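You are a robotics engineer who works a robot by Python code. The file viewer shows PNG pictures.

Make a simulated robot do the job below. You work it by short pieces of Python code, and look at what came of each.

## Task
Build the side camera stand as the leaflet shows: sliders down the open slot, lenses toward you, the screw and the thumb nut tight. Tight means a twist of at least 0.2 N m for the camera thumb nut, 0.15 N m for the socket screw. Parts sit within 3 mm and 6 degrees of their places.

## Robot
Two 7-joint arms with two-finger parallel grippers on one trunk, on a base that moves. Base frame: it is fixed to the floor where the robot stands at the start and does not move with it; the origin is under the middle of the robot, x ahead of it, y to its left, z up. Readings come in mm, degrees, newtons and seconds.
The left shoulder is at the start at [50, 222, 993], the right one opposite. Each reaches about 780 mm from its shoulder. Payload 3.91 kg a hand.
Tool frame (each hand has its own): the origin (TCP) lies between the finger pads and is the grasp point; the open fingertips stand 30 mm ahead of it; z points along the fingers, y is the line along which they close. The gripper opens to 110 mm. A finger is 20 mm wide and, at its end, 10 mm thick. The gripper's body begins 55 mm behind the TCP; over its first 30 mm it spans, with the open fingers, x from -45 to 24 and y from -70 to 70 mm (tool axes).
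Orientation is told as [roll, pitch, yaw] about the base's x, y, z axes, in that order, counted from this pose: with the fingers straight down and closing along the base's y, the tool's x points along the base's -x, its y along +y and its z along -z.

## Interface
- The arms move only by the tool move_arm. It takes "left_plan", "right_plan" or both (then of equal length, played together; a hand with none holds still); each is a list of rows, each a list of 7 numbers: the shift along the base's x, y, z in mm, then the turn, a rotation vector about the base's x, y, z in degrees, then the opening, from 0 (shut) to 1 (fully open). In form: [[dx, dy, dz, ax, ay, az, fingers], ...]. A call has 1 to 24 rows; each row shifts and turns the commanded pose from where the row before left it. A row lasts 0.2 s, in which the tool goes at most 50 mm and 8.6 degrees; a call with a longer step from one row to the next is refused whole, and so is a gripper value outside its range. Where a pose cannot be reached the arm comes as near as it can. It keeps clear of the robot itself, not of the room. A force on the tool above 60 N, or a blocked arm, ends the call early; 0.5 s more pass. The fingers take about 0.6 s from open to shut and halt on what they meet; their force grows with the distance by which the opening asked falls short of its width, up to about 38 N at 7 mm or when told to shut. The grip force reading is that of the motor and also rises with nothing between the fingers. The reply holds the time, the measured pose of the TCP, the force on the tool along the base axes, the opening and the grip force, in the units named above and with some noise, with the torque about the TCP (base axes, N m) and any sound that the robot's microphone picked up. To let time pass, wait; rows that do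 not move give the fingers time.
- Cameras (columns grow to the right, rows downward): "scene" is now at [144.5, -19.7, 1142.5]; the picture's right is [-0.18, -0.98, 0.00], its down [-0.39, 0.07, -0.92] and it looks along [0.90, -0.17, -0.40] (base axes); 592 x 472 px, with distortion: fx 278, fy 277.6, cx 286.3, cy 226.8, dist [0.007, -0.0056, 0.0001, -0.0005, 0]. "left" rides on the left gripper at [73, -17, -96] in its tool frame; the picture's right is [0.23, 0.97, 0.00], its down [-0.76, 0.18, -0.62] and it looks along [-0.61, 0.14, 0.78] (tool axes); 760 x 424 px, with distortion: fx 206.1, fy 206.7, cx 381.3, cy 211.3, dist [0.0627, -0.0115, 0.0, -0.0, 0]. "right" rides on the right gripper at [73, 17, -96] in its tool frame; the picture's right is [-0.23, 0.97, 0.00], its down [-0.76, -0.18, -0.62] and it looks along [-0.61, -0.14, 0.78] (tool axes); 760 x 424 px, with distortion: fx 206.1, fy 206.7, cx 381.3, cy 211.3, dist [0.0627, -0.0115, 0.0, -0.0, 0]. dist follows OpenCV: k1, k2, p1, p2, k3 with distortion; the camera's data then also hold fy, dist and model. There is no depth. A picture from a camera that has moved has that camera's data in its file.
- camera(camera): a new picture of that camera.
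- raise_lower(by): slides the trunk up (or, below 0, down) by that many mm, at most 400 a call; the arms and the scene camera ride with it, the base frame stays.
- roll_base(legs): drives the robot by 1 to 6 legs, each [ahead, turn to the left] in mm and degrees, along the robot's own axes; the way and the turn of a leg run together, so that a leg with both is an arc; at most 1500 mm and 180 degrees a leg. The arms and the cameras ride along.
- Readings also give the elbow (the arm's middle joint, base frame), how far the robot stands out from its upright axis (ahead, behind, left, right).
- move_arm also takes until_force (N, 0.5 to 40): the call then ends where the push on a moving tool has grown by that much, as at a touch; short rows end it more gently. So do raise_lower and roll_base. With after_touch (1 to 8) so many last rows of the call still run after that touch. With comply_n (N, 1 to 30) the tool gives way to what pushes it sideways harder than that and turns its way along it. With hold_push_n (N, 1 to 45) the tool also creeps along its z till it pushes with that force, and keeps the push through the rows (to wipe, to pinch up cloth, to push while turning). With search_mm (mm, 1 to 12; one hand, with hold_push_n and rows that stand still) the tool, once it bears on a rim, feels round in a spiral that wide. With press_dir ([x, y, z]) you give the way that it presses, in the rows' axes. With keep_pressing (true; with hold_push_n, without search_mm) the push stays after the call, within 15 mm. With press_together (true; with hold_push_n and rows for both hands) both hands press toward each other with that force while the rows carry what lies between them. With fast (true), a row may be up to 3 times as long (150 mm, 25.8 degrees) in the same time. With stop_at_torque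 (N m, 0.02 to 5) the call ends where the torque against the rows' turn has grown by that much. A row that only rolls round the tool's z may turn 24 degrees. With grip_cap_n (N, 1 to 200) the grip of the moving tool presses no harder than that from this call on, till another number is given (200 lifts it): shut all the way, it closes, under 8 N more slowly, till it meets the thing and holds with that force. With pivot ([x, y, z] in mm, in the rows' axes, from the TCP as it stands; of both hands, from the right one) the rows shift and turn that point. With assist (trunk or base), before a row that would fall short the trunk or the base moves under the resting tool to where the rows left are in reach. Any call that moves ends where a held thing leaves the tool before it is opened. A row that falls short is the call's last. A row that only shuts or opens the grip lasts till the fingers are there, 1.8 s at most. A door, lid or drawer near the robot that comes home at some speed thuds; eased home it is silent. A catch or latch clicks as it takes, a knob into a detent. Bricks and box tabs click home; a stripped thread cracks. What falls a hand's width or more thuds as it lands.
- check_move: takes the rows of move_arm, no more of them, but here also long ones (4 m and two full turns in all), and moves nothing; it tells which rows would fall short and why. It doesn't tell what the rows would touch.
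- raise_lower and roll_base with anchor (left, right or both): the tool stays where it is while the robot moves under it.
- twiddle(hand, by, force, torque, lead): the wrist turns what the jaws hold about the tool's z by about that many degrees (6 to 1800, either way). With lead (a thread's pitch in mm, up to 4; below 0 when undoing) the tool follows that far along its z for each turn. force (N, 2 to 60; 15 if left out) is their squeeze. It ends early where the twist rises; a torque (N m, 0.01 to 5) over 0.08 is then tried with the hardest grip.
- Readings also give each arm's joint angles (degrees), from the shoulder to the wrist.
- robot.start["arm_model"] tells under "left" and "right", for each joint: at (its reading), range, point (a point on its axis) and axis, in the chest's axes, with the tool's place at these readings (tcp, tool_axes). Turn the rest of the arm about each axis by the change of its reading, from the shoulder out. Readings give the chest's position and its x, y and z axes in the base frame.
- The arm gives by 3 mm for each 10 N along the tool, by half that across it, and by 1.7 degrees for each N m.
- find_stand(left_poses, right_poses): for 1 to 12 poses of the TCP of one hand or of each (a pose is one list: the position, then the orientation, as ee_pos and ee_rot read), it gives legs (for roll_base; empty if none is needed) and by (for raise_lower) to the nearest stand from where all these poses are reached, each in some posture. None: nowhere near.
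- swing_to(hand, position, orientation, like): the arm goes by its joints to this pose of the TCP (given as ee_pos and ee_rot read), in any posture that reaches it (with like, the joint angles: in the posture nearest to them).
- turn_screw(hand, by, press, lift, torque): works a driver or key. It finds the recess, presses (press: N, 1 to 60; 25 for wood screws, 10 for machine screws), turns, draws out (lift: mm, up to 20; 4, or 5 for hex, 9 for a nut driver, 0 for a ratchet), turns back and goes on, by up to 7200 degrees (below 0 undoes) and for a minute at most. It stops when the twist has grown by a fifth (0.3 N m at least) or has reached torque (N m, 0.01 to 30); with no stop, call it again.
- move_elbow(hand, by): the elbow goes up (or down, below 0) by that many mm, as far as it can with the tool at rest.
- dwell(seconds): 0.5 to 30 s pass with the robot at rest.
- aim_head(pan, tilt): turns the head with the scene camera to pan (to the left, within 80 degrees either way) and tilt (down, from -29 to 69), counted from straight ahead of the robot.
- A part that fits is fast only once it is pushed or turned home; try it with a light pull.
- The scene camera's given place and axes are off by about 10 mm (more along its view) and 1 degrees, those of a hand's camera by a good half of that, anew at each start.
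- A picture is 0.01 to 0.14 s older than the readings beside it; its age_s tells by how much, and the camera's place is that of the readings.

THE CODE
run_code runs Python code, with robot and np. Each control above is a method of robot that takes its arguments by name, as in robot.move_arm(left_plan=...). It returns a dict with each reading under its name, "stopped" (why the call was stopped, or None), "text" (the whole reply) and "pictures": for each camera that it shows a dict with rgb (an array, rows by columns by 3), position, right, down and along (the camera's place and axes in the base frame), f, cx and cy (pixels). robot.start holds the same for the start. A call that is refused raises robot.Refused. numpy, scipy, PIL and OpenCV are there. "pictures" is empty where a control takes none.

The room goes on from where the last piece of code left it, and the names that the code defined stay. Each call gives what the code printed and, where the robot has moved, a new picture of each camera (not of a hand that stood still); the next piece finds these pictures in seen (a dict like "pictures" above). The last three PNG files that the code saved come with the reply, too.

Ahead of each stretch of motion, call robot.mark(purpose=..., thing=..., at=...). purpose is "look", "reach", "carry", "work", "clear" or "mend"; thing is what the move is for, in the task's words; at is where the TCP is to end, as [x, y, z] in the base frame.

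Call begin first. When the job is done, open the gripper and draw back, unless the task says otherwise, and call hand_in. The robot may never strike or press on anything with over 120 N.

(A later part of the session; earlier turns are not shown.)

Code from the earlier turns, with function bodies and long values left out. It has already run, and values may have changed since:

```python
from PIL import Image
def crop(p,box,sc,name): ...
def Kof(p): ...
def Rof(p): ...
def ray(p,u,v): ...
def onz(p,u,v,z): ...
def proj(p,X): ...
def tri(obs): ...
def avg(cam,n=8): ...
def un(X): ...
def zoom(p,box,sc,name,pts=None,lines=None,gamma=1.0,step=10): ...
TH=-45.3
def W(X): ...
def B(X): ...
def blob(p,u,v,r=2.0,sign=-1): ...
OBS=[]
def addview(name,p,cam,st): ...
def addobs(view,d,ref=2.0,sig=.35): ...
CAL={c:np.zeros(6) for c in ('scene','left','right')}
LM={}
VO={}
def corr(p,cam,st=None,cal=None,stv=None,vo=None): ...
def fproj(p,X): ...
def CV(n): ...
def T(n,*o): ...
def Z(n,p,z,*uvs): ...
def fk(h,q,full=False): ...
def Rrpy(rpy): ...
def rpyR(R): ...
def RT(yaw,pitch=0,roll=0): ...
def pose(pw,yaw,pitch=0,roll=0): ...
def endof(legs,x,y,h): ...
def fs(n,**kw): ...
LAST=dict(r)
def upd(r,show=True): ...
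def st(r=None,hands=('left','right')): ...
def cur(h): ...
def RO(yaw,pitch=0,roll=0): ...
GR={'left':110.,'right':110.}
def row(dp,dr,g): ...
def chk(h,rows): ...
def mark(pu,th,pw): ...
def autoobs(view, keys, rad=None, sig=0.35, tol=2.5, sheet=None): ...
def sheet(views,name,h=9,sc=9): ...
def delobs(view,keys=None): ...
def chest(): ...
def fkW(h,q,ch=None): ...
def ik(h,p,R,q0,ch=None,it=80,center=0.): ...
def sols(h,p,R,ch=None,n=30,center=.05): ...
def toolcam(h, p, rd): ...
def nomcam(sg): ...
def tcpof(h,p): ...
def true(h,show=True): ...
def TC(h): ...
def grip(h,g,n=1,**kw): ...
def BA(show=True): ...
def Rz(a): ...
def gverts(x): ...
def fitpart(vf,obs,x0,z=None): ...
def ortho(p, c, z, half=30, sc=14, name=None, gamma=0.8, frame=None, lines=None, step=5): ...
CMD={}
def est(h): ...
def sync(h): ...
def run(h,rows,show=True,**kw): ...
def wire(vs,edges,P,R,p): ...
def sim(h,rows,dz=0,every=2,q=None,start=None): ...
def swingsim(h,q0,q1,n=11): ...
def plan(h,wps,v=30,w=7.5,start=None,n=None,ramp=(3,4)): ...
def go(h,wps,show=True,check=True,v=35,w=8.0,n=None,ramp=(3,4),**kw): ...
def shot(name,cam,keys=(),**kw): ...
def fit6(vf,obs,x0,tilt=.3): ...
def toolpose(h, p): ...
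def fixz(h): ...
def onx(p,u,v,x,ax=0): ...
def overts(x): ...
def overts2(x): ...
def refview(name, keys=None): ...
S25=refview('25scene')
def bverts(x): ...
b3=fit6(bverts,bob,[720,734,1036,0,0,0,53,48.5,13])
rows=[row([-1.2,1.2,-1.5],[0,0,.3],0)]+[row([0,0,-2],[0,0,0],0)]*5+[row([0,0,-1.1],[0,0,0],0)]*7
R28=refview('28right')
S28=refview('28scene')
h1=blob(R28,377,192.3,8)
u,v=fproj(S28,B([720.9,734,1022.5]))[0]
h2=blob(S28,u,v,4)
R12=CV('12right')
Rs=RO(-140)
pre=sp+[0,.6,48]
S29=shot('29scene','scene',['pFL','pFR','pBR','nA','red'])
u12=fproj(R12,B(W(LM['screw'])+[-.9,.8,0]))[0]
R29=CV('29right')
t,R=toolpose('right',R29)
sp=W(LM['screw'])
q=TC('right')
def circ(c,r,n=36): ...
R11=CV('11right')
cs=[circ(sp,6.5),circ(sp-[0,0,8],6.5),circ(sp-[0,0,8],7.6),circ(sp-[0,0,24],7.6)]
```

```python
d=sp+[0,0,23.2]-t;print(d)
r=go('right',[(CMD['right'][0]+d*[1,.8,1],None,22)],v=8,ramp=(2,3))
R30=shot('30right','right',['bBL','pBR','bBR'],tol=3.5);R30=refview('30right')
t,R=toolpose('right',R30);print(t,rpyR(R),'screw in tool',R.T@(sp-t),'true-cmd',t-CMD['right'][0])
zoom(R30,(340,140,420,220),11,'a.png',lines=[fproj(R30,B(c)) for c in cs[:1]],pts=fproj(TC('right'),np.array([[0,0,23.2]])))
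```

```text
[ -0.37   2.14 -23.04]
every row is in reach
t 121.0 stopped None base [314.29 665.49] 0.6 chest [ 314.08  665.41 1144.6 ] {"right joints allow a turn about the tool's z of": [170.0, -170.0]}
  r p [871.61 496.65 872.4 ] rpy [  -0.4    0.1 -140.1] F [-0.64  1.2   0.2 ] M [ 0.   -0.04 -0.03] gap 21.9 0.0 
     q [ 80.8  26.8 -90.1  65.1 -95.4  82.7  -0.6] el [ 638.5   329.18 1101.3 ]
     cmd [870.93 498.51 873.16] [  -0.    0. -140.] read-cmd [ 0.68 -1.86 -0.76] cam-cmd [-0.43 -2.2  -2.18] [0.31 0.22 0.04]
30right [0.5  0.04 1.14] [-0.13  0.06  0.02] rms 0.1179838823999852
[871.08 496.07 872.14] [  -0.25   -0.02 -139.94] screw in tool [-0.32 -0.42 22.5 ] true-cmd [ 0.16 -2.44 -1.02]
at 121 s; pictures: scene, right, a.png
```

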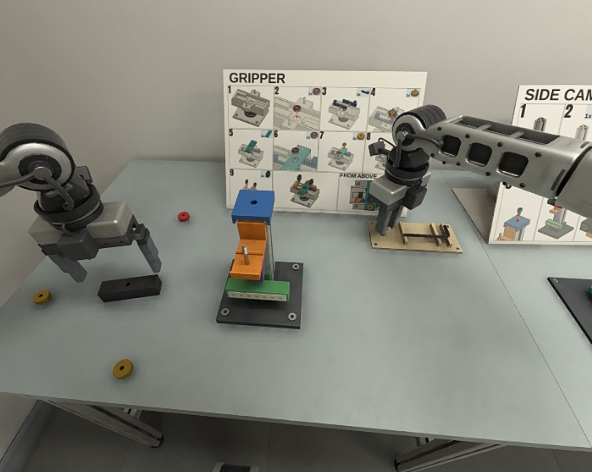

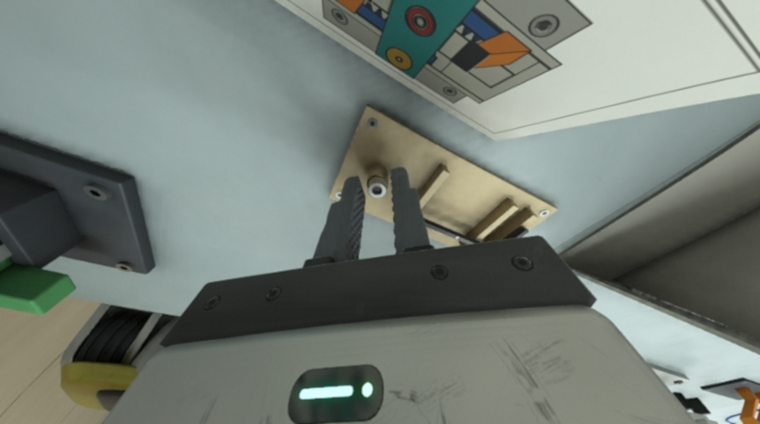

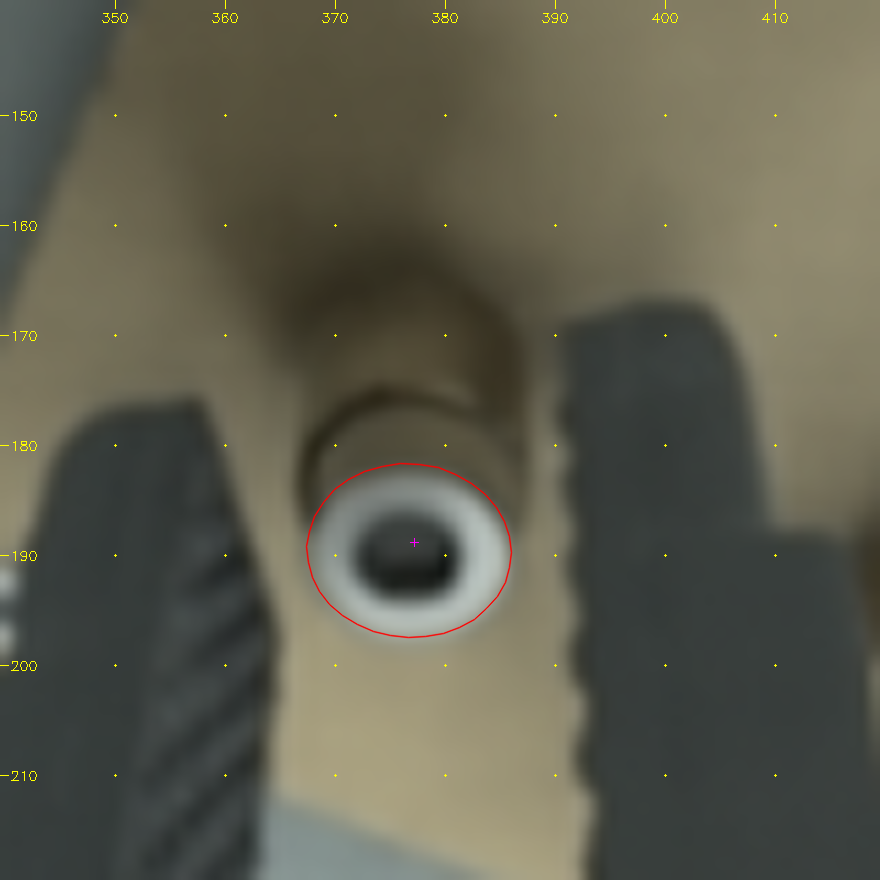

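```python
r=run('right',[row([-.7,0,.9],[0,0,0],19),row([0,0,0],[0,0,0],0)])
assert 9<LAST['right_finger_gap']<13.5
mark("carry","socket screw",[720.8,734,1064])
r=run('right',[row([0,0,3],[0,0,0],0)]+[row([0,0,5],[0,0,0],0)]*5,until_force=10)
R31=shot('31right','right');S31=shot('31scene','scene')
Image.fromarray(np.hstack([zoom(R31,(340,140,420,220),9,None,pts=fproj(TC('right'),np.array([[0,0,23.2]]))),zoom(S31,(355,180,415,240),12,None)])).save('a.png')
```

```text
t 121.7 stopped None base [314.29 665.49] 0.6 chest [ 314.08  665.41 1144.6 ] {"right joints allow a turn about the tool's z of": [170.0, -170.0]}
  r p [871.68 497.14 872.9 ] rpy [  -0.4    0.1 -140.1] F [ 0.   -0.28 -0.5 ] M [ 0.01  0.01 -0.01] gap 11.8 37.8 
     q [ 80.9  26.8 -90.   65.2 -95.3  82.9  -0.6] el [ 640.53  333.93 1099.9 ]
     cmd [870.23 498.51 874.06] [  -0.    0. -140.] read-cmd [ 1.45 -1.37 -1.16] cam-cmd [ 1.43 -1.79 -2.7 ] [0.31 0.21 0.06]
t 123.3 stopped None base [314.29 665.49] 0.6 chest [ 314.08  665.41 1144.6 ] {"right joints allow a turn about the tool's z of": [170.0, -170.0]}
  r p [871.75 496.93 900.6 ] rpy [  -0.4    0.1 -140.2] F [ 0.22 -0.92  0.  ] M [-0.02 -0.01  0.01] gap 11.8 37.5 
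     q [ 83.5  27.6 -89.1  66.8 -94.2  85.8   0.1] el [ 638.44  327.7  1113.8 ]
     cmd [870.23 498.51 902.06] [  -0.    0. -140.] read-cmd [ 1.52 -1.58 -1.46] cam-cmd [-0.24 -2.56 -1.54] [0.33 0.09 0.  ]
at 123 s; pictures: scene, right, a.png
```

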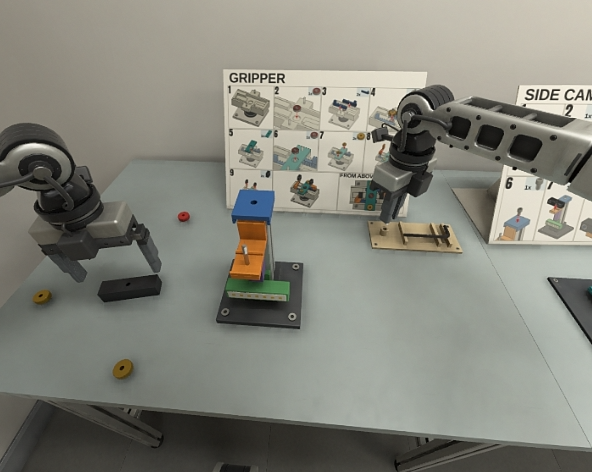

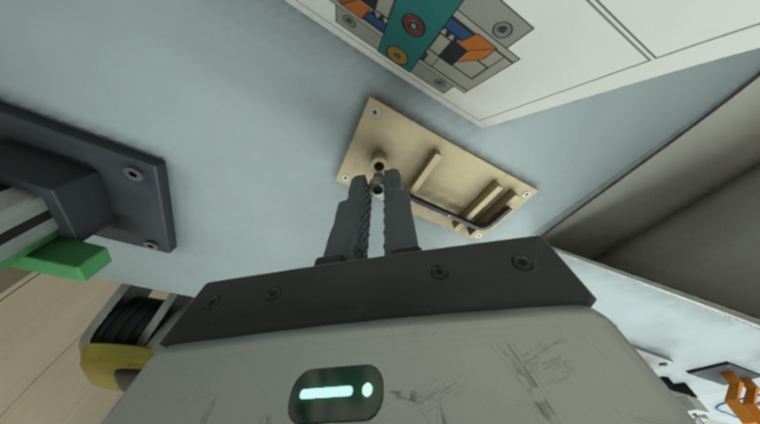

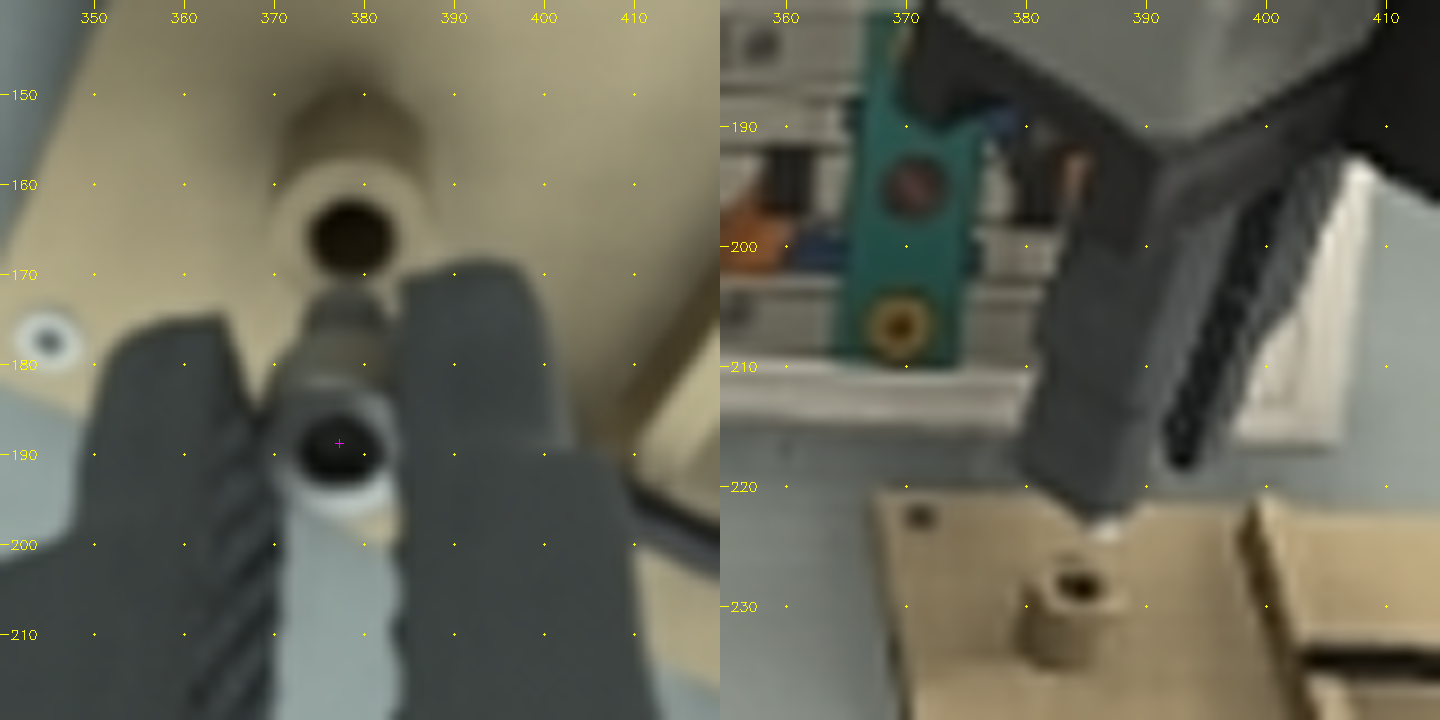

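```python
hov=np.array([720.6,735.3,1079])
r=go('right',[([860,510,990],RO(-143),0,30),([745,690,1105],RO(-158),0,38),(hov+[2,-5,16],RO(-160),0,22),(hov,None,0,10)],ramp=(2,3))
R32=shot('32right','right',['pBR','pBL','pFR','red','cam'],tol=3.5);sheet(['32right'],'b.png',h=12,sc=7)
S32=shot('32scene','scene',['pFL','pFR','pBR','nA','red'])
Image.fromarray(np.hstack([zoom(R32,(325,115,425,225),7,None),zoom(S32,(225,165,280,220),14,None,gamma=.8)])).save('a.png')
```

```text
every row is in reach
t 126.6 stopped None base [314.29 665.49] 0.6 chest [ 314.08  665.41 1144.7 ] {"right joints allow a turn about the tool's z of": [150.0, -230.0]}
  r p [ 722.3   733.17 1076.6 ] rpy [  -0.1    0.  -160.3] F [ 0.   -0.28 -0.4 ] M [-0.01 -0.01 -0.01] gap 11.8 38.2 
     q [105.    1.9 -85.   79.8 -76.1  97.8  60.3] el [ 655.29  458.6  1222.5 ]
     cmd [ 720.6  735.3 1079. ] [   0.    0. -160.] read-cmd [ 1.7  -2.13 -2.4 ] cam-cmd [ 0.98 -0.89 -1.56] [ 0.06 -0.04  0.02]
at 127 s; pictures: scene, right, b.png, a.png
```

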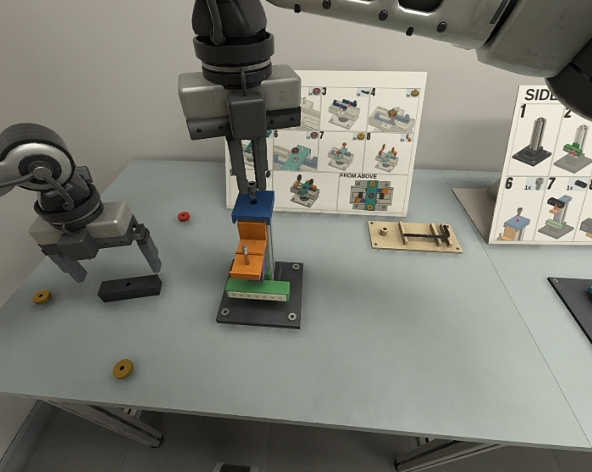

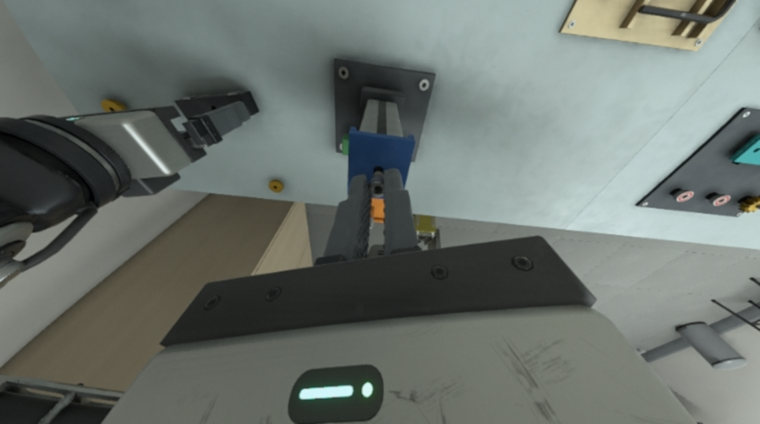

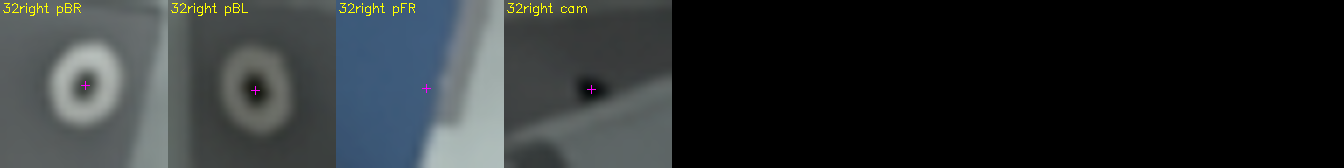

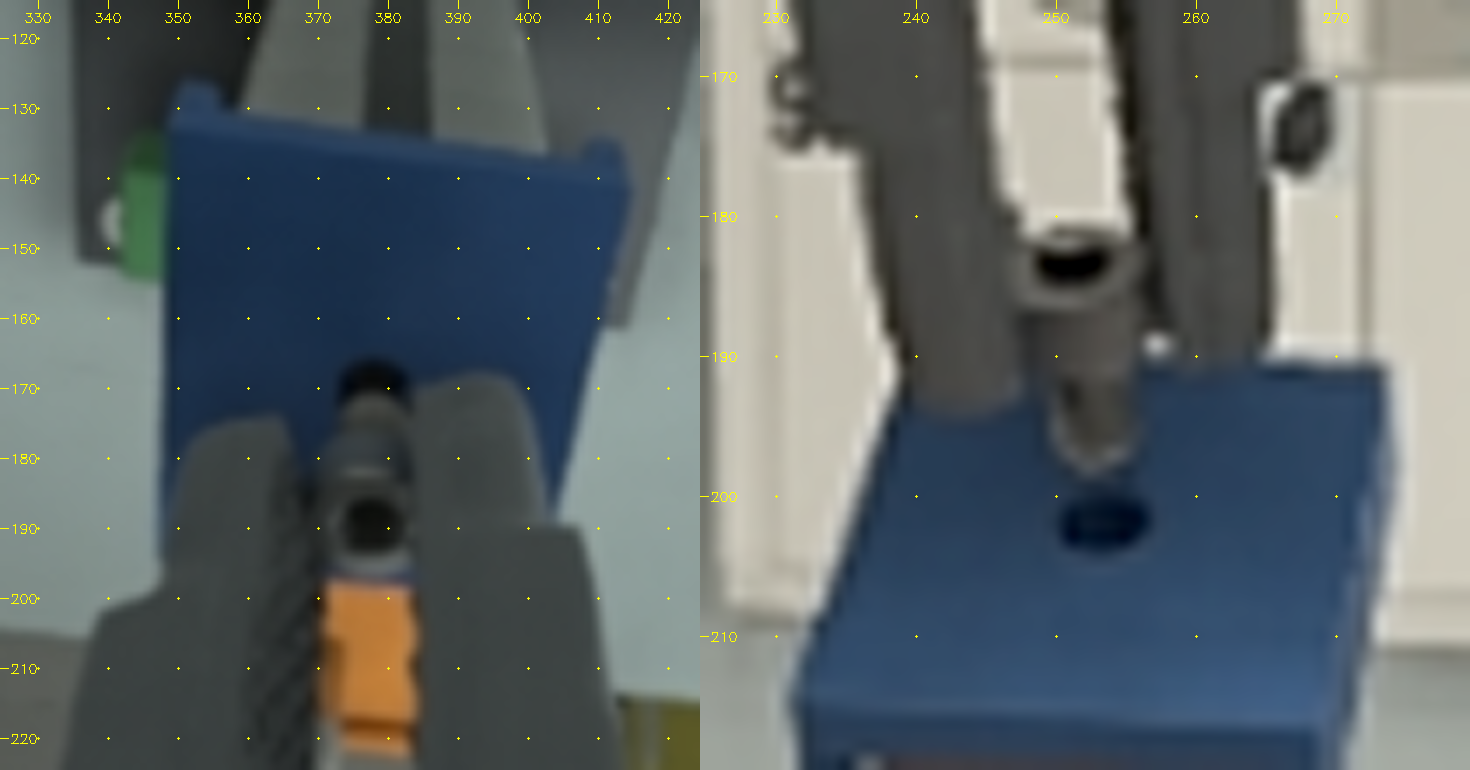

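```python
delobs('32right',['pFR','cam']);autoobs('32right',['nA','bFL','bFR','be1','be2'])
R32=refview('32right');S32=refview('32scene')
hd=T('head',(R32,377.4,189.3),(S32,251.2,183.6));ho=T('hole',(R32,377.9,170.5),(S32,253.5,201.9))
bob=[(R32,dict(BL=(348,133.3),BR=(414.8,141.3))),(S32,dict(BR=(273.9,190.6),FL=(230.9,214.6),hole=(253.5,201.9)))]
b4=fit6(lambda x:bverts(b3[6:]),bob,[720,734,1024,0,0,0],tilt=.02)
t,R=toolpose('right',R32);print(t,rpyR(R),'head in tool',R.T@(hd-t),'col',W(LM['col']))
cs=[circ(hd,6.5),circ(hd+R[:,2]*8,6.5),circ(hd+R[:,2]*20,4),circ(hd+R[:,2]*22,3),circ(ho,4.5)]
Image.fromarray(np.hstack([zoom(R32,(355,155,400,205),15,None,gamma=.6,lines=[fproj(R32,B(c)) for c in cs]),zoom(S32,(230,165,275,215),15,None,gamma=.7,lines=[fproj(S32,B(c)) for c in cs])])).save('a.png')
```

```text
32right [-0.32 -0.54 -0.61] [-0.01 -0.05 -0.02] rms 0.10892589687827153
32scene [0.   0.   0.08] [ 0.01  0.02 -0.01] rms 0.042911699351630105
head [ 721.44  734.02 1054.42] [0.2 0.2]
hole [ 720.77  734.01 1025.1 ] [0.02 0.02]
[ 720.54  734.01 1025.14    0.      0.      0.37] rms 0.08171138701162214
[ 721.33  733.94 1076.78] [  -0.06    0.11 -160.  ] head in tool [ 0.09 -0.01 22.36] col [ 720.75  734.03 1017.24]
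at 127 s; pictures: a.png
```

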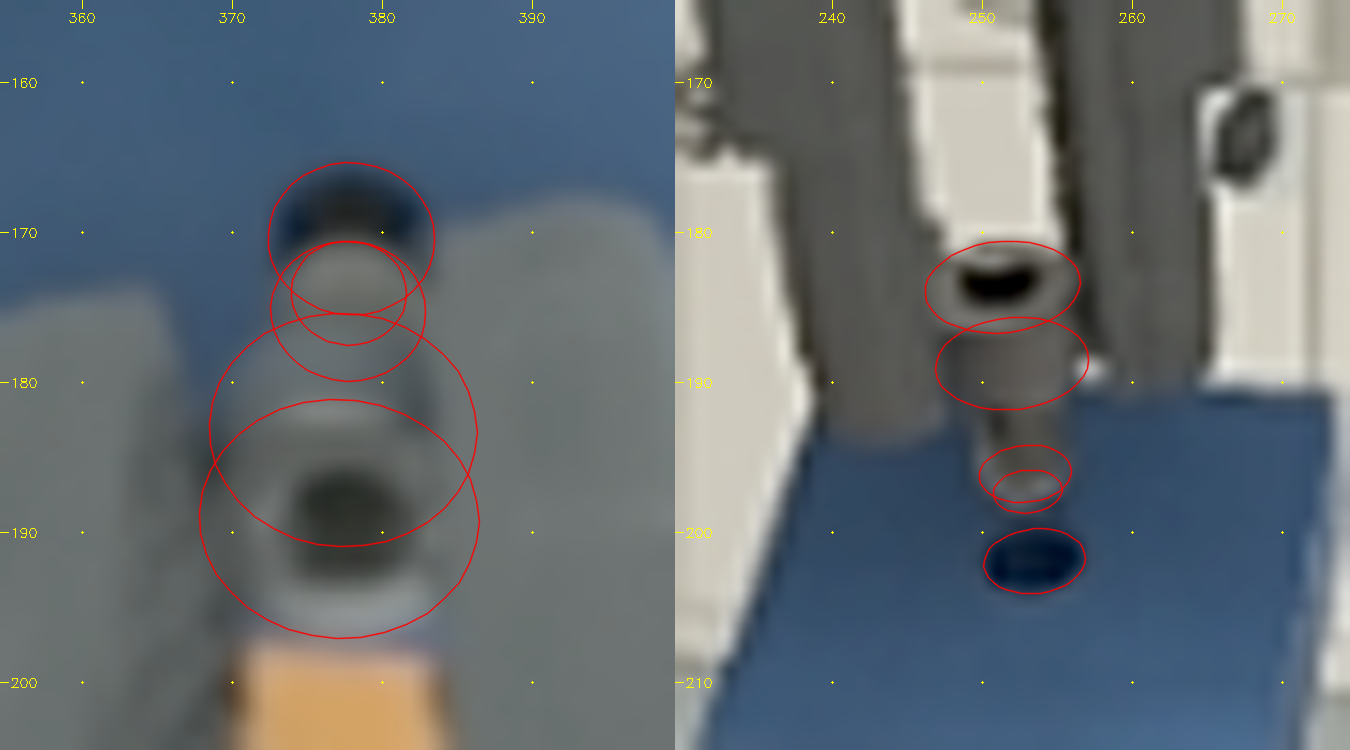

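```python
rows=[row([-.6,0,-2],[0,0,0],0)]+[row([0,0,-2],[0,0,0],0)]*5+[row([0,0,-1],[0,0,0],0)]*8
r=run('right',rows,until_force=3.5);fixz('right')
def lookscrew(n,guess=None,img='a.png'):
    Rn=shot(n+'right','right',['pBR','pBL','nA','bFL','bFR'],tol=3);Sn=shot(n+'scene','scene',['pFL','pFR','pBR','nA','red'])
    Rn=refview(n+'right');Sn=refview(n+'scene');t,R=toolpose('right',Rn);print('tool',t,rpyR(R))
    delobs(n+'right');delobs(n+'scene')
    Image.fromarray(np.hstack([zoom(Rn,(345,150,410,215),11,None,gamma=.6),zoom(Sn,(222,165,287,230),11,None,gamma=.7)])).save(img)
    return Rn,Sn,t,R
R33,S33,t,R=lookscrew('33')
```

```text
t 129.5 stopped stopped in row 12 (right hand): the force on the tool changed by as much as was asked; the commanded pose now lies on the row's line, as far along as the tool got base [314.22 665.42] 0.6 chest [ 314.08  665.41 1144.6 ] {"right joints allow a turn about the tool's z of": [150.0, -230.0], 'stopped in row 12 (right hand)': "the force on the tool changed by as much as was asked; the commanded pose now lies on the row's line, as far along as the tool got"}
  r p [ 721.37  734.94 1062.5 ] rpy [  -0.1    0.1 -160.2] F [-0.14  0.28 -0.1 ] M [ 0.07 -0.04  0.01] gap 11.8 38.4 
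     q [103.5   2.3 -86.   81.3 -77.3  96.3  60.9] el [ 654.09  458.24 1216.5 ]
     cmd [ 720.   735.3 1059. ] [   0.    0. -160.] read-cmd [ 1.37 -0.36  3.5 ] cam-cmd [1.94 0.47 2.4 ] [ 0.26 -0.13  0.04]
33right [-0.63 -0.62 -0.03] [-0.06  0.27  0.  ] rms 0.1197951103336124
33scene [-0.01  0.03  0.01] [0.01 0.01 0.  ] rms 0.03426338741110868
tool [ 721.05  734.74 1061.59] [  -0.03   -0.01 -159.96]
at 130 s; pictures: scene, right, a.png
```

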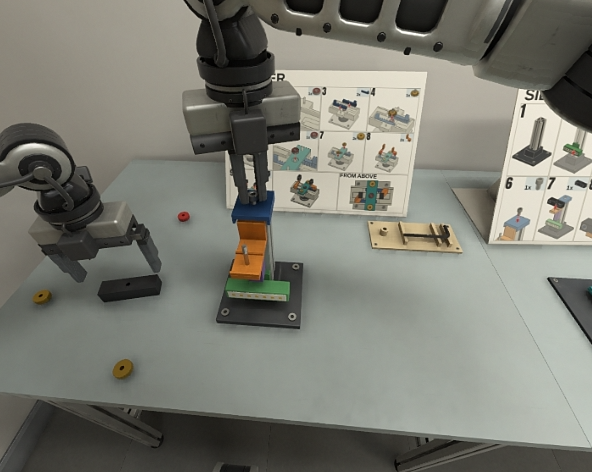

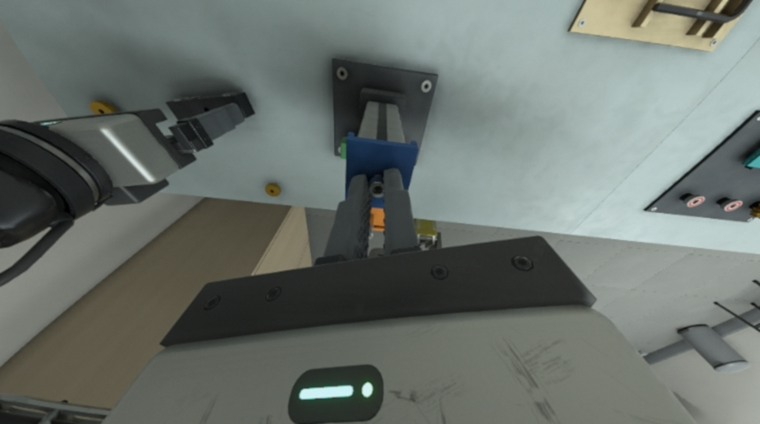

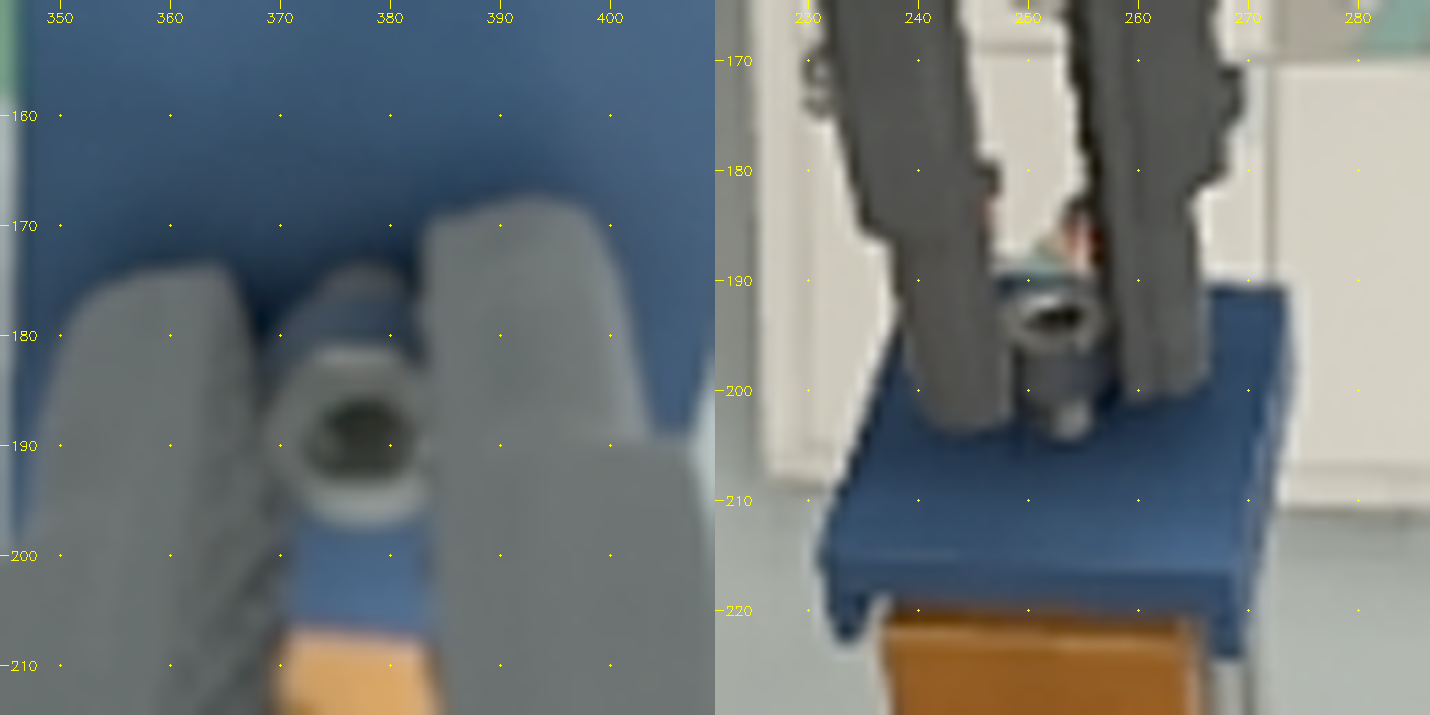

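```python
mark("work","socket screw (turn in)",[720.8,734,1056])
r=run('right',[row([0,0,0],[0,0,-14],0)]*10,hold_push_n=4);fixz('right')
R34,S34,t,R=lookscrew('34')
```

```text
t 132.1 stopped None base [314.22 665.42] 0.6 chest [ 314.01  665.34 1144.5 ] {"right joints allow a turn about the tool's z of": [10.0, -360.0]}
  r p [ 721.23  734.51 1061.5 ] rpy [-0.1  0.  59.7] F [0.28 0.28 2.9 ] M [-0.07  0.04 -0.02] gap 11.7 38.1 
     q [ 141.9  -12.7 -135.2   81.6  -20.5   63.7  173.5] el [ 554.39  525.53 1363.9 ]
     cmd [ 720.    735.3  1061.95] [ 0.  0. 60.] read-cmd [ 1.23 -0.79 -0.45] cam-cmd [ 0.79 -1.57 -1.33] [-0.12 -0.04 -0.32]
skip 34right pBL
34right [-0.06  0.42  0.22] [-0.03 -0.04  0.06] rms 0.08648062517503811
34scene [ 0.05  0.08 -0.14] [-0.    0.01  0.  ] rms 0.04227695914143713
tool [ 720.76  734.24 1060.9 ] [-0.13  0.05 59.74]
at 132 s; pictures: scene, right, a.png
```

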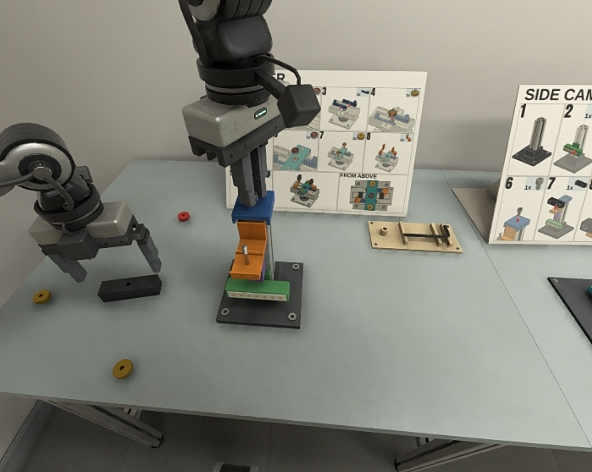

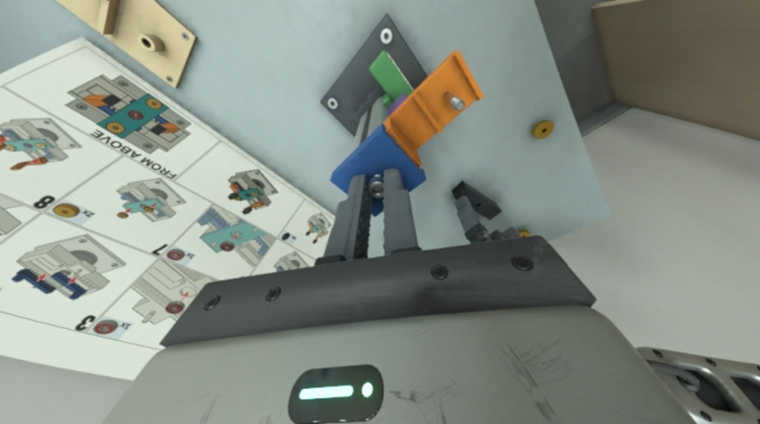

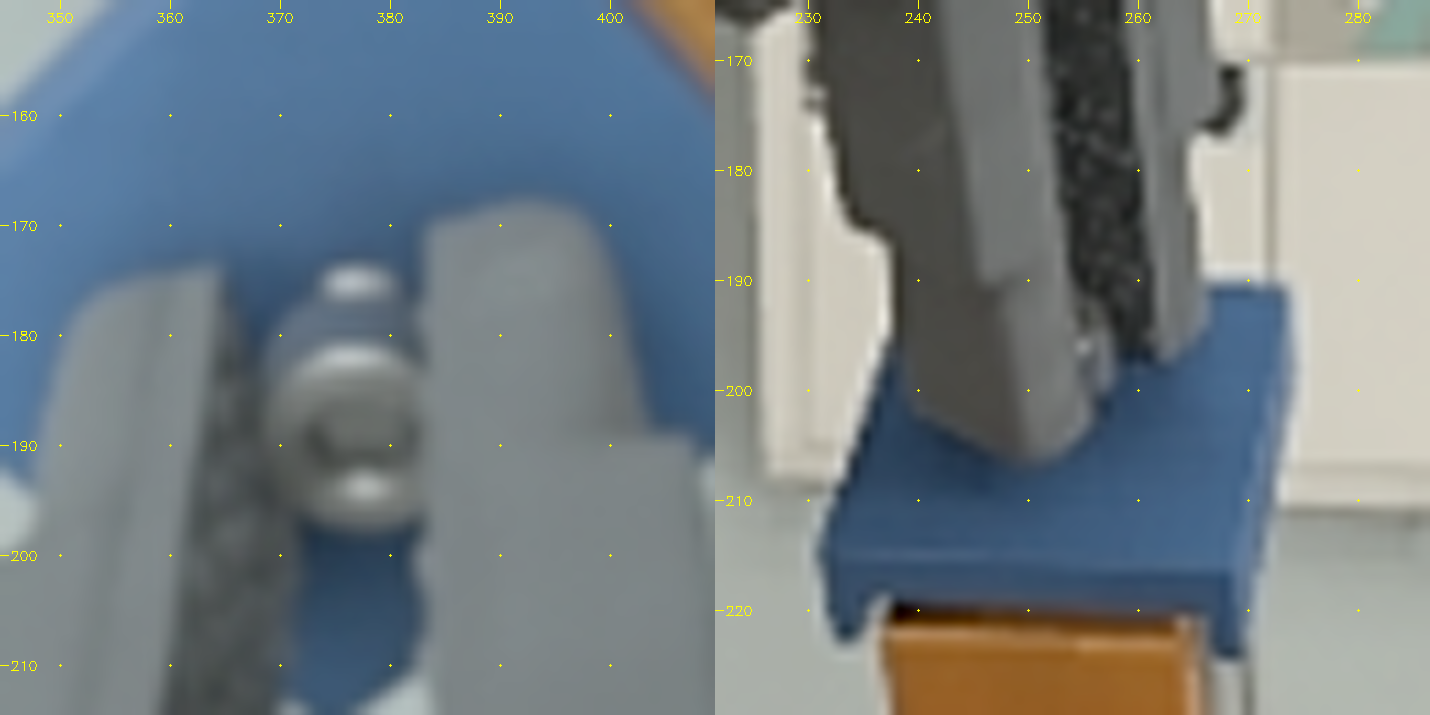

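```python
r=robot.twiddle(hand='right',by=720,force=20,torque=0.08,lead=1.1);upd(r,False);st(r,('right',));GR['right']=r['right_finger_gap']
print([l for l in r['text'].split('\n') if not l.startswith(('left_','right_'))])
R35,S35,t,R=lookscrew('35')
```

```text
t 165.2 stopped None base [314.29 665.49] 0.6 chest [ 314.08  665.41 1144.7 ] {'left_mean force': [0.02, -0.21, -0.19], 'right_mean force': [-0.13, 0.48, 0.52], 'fingers rolled': 720.0, 'strokes': 6}
  r p [ 722.01  734.3  1059.8 ] rpy [   0.    -0.4 -120.7] F [ 0.42  0.14 -0.3 ] M [ 0.02  0.02 -0.01] gap 21.0 0.1 
     q [113.3   1.6 -98.5  81.1 -65.6  86.7  18.3] el [ 642.63  458.18 1256.4 ]
['time: 165.2', 'trunk travel left (down, up): [-386.0, 96.0]', 'robot x, y, heading: [694.1, 244.7, -44.7]', 'stands out: [486.0, 293.0, 558.0, 293.0]', 'chest position: [693.9, 244.8, 1144.7]', 'chest axes: [[0.7107, -0.7035, 0.0], [0.7035, 0.7107, 0.0], [0.0, 0.0, 1.0]]', 'head pan, tilt: [4.0, 44.0]', 'fingers rolled: 720.0', 'strokes: 6']
35right [0.1  0.63 0.35] [-0.06  0.03 -0.13] rms 0.17591152732201445
35scene [ 0.05 -0.02  0.07] [0.01 0.01 0.  ] rms 0.04007946121093659
tool [ 720.11  733.89 1059.75] [   0.06   -0.33 -120.68]
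at 165 s; pictures: scene, right, a.png
```

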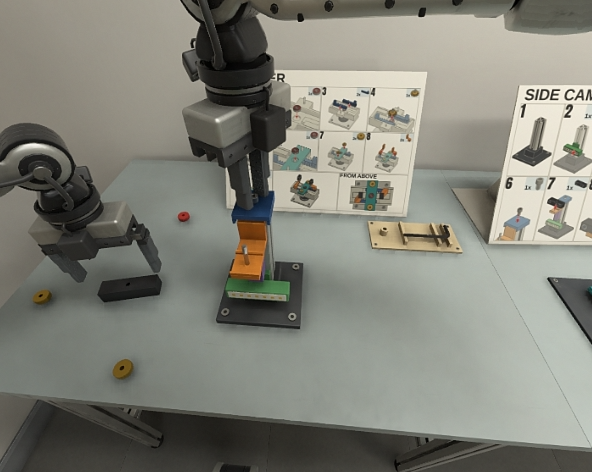

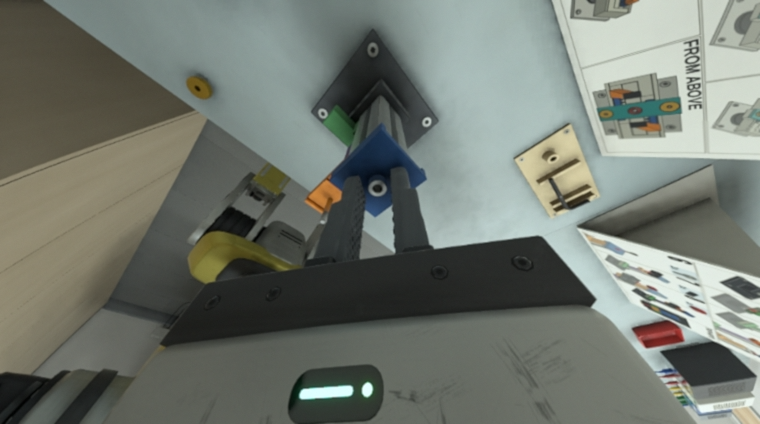

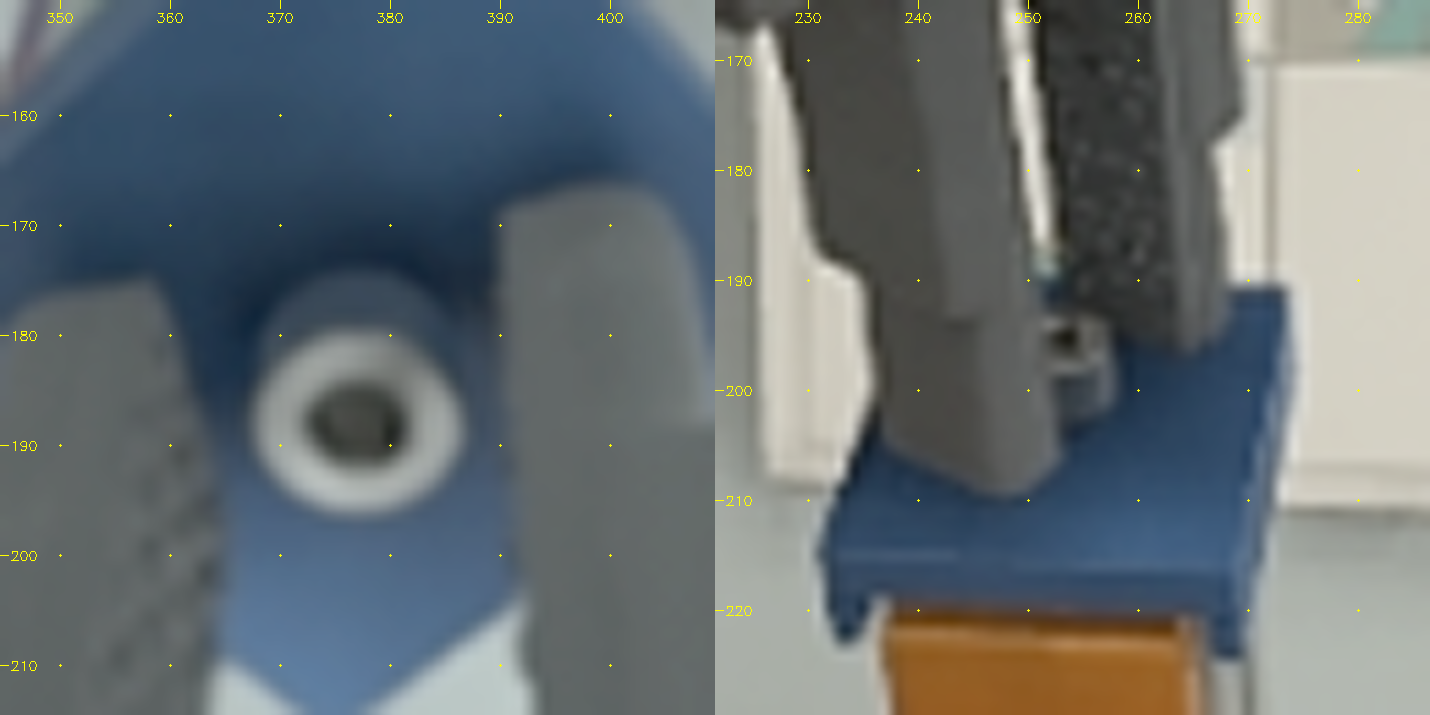

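```python
r=robot.twiddle(hand='right',by=1260,force=20,torque=0.25,lead=1.25);upd(r,False);st(r,('right',));GR['right']=r['right_finger_gap']
print([l for l in r['text'].split('\n') if not l.startswith(('left_','right_'))])
R36,S36,t,R=lookscrew('36')
```

```text
t 208.7 stopped it turns too hard, or the strokes slip, at about 0.20 N m base [314.29 665.49] 0.6 chest [ 314.08  665.41 1144.7 ] {'left_mean force': [-0.09, 0.02, 0.11], 'right_mean force': [-0.35, 0.02, -0.02], 'fingers rolled': 1001.0, 'strokes': 8}
  r p [ 720.24  735.35 1056.2 ] rpy [  0.8   0.  126.7] F [-0.07  0.49 -0.3 ] M [ 0.01 -0.01 -0.01] gap 21.2 0.0 
     q [ 122.3   -1.1 -110.7   80.8  -53.2   78.   125.4] el [ 621.22  468.96 1295.7 ]
['time: 208.7', 'trunk travel left (down, up): [-386.0, 96.0]', 'robot x, y, heading: [694.1, 244.7, -44.7]', 'stands out: [478.0, 293.0, 558.0, 293.0]', 'chest position: [693.9, 244.8, 1144.7]', 'chest axes: [[0.7107, -0.7035, 0.0], [0.7035, 0.7107, 0.0], [0.0, 0.0, 1.0]]', 'head pan, tilt: [4.0, 44.0]', 'fingers rolled: 1001.0', 'strokes: 8', 'stopped: it turns too hard, or the strokes slip, at about 0.20 N m']
skip 36right nA
36right [ 0.27 -0.02  0.32] [-0.03 -0.06  0.07] rms 0.12825694271905996
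36scene [ 0.05 -0.    0.04] [0.01 0.01 0.  ] rms 0.03527743824835338
tool [ 720.3   734.61 1055.22] [  0.77  -0.01 126.88]
at 209 s; pictures: scene, right, a.png
```

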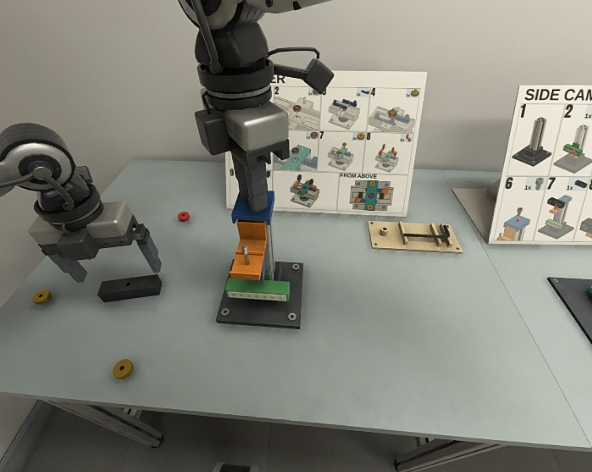

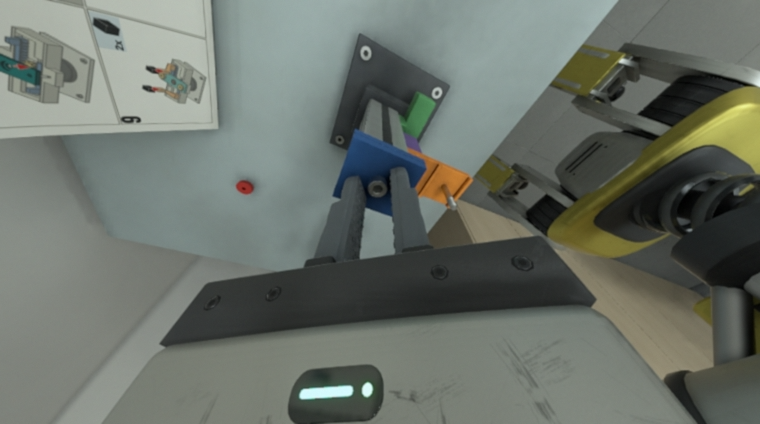

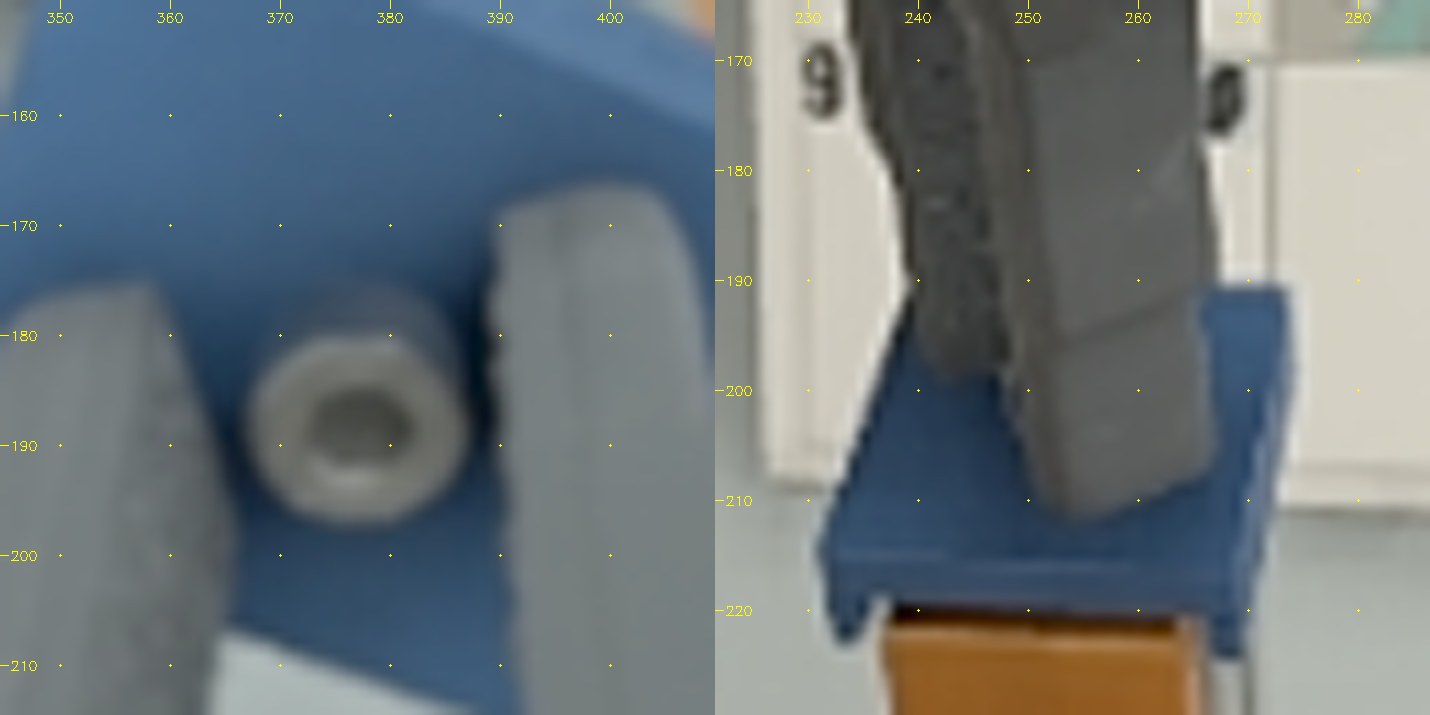

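```python
sync('right')
mark("work","socket screw (last tightening)",[720.7,734,1056.5])
r=run('right',[row([.3,-.3,1.1],[0,0,0],18),row([0,0,0],[0,0,0],0)],grip_cap_n=200)
ms=[]
for i in range(7):
    r=run('right',[row([0,0,0],[0,0,-2],0)]*2,show=False);ms.append(r['right_moment'][2]);print(r['time'],r['stopped'],W(r['right_moment']),W(r['right_wrist_force']),r['right_finger_gap'],r['right_grasp_force'],round(r['right_ee_rot'][2]-TH,1),r['right_ee_pos'][2],r.get('sound'))
    if len(ms)>2 and min(ms[-2:])>.3: break
```

```text
t 209.1 stopped None base [314.29 665.49] 0.6 chest [ 314.15  665.34 1144.6 ] {"right joints allow a turn about the tool's z of": [70.0, -300.0]}
  r p [ 720.24  735.35 1056.7 ] rpy [  0.8   0.  126.7] F [-0.43  0.42  0.1 ] M [ 0.04 -0.13  0.02] gap 11.8 38.0 
     q [ 122.4   -1.1 -110.7   80.7  -53.2   78.1  125.4] el [ 618.66  471.21 1299.6 ]
     cmd [ 720.42  734.69 1056.65] [  0.82  -0.02 126.75] read-cmd [-0.18  0.67  0.05] cam-cmd [ 0.59 -0.36 -0.75] [-0.07 -0.01  0.26]
209.9 None [-0.01  0.02  0.19] [0.42 0.   0.5 ] 11.9 38.1 123.1 1056.7 None
210.6 None [-0.01  0.01  0.17] [ 0.29 -0.42 -0.8 ] 12.1 38.0 119.2 1056.7 None
211.2 None [-0.04  0.02  0.15] [-1.69 -1.71 -0.9 ] 12.1 37.8 114.9 1056.7 None
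211.8 None [-0.03 -0.    0.11] [-0.27 -1.98  0.1 ] 12.0 38.4 111.2 1056.7 None
212.6 None [-0.04  0.11  0.01] [-2.4  -1.14 -0.5 ] 11.9 37.3 106.8 1056.7 None
213.2 None [ 0.01 -0.01  0.06] [-1.9  -1.78  0.1 ] 11.9 38.1 103.0 1056.7 None
214.4 None [0.08 0.01 0.1 ] [-0.85 -0.29 -1.9 ] 11.7 37.5 99.0 1056.8 None
at 214 s; pictures: scene, right
```

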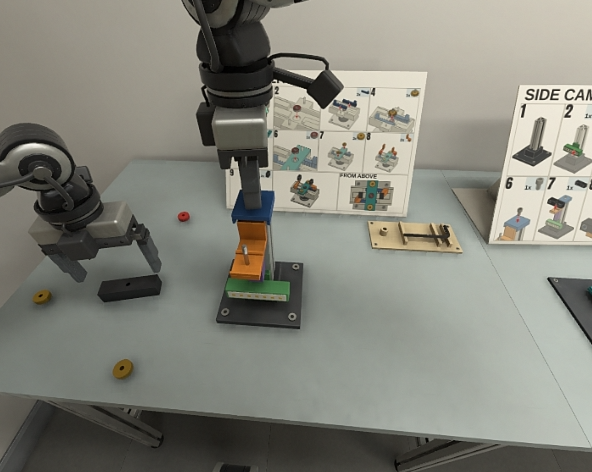

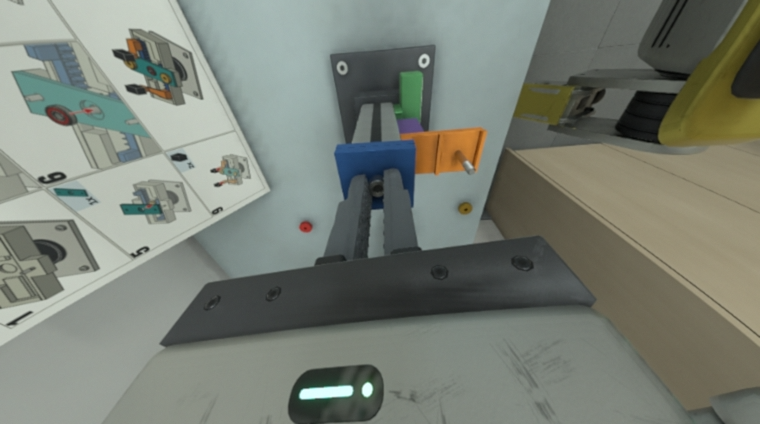

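```python
for k in range(2):
    r=run('right',[row([0,0,0],[0,0,-1.5],0)],show=False);ms=[r['right_moment'][2]]
    for i in range(3):
        r=robot.dwell(seconds=.5);upd(r,False);ms.append(r['right_moment'][2])
    print(ms,np.mean(ms),r['right_finger_gap'],r['right_mean force'],round(r['right_ee_rot'][2]-TH,1))
```

```text
[0.21, 0.1, 0.06, 0.04] 0.1025 11.7 [-0.14, 0.09, -0.58] 97.5
[0.1, 0.1, 0.08, 0.02] 0.07500000000000001 11.5 [-0.57, 0.28, -0.19] 95.9
at 218 s; pictures: scene, right
```

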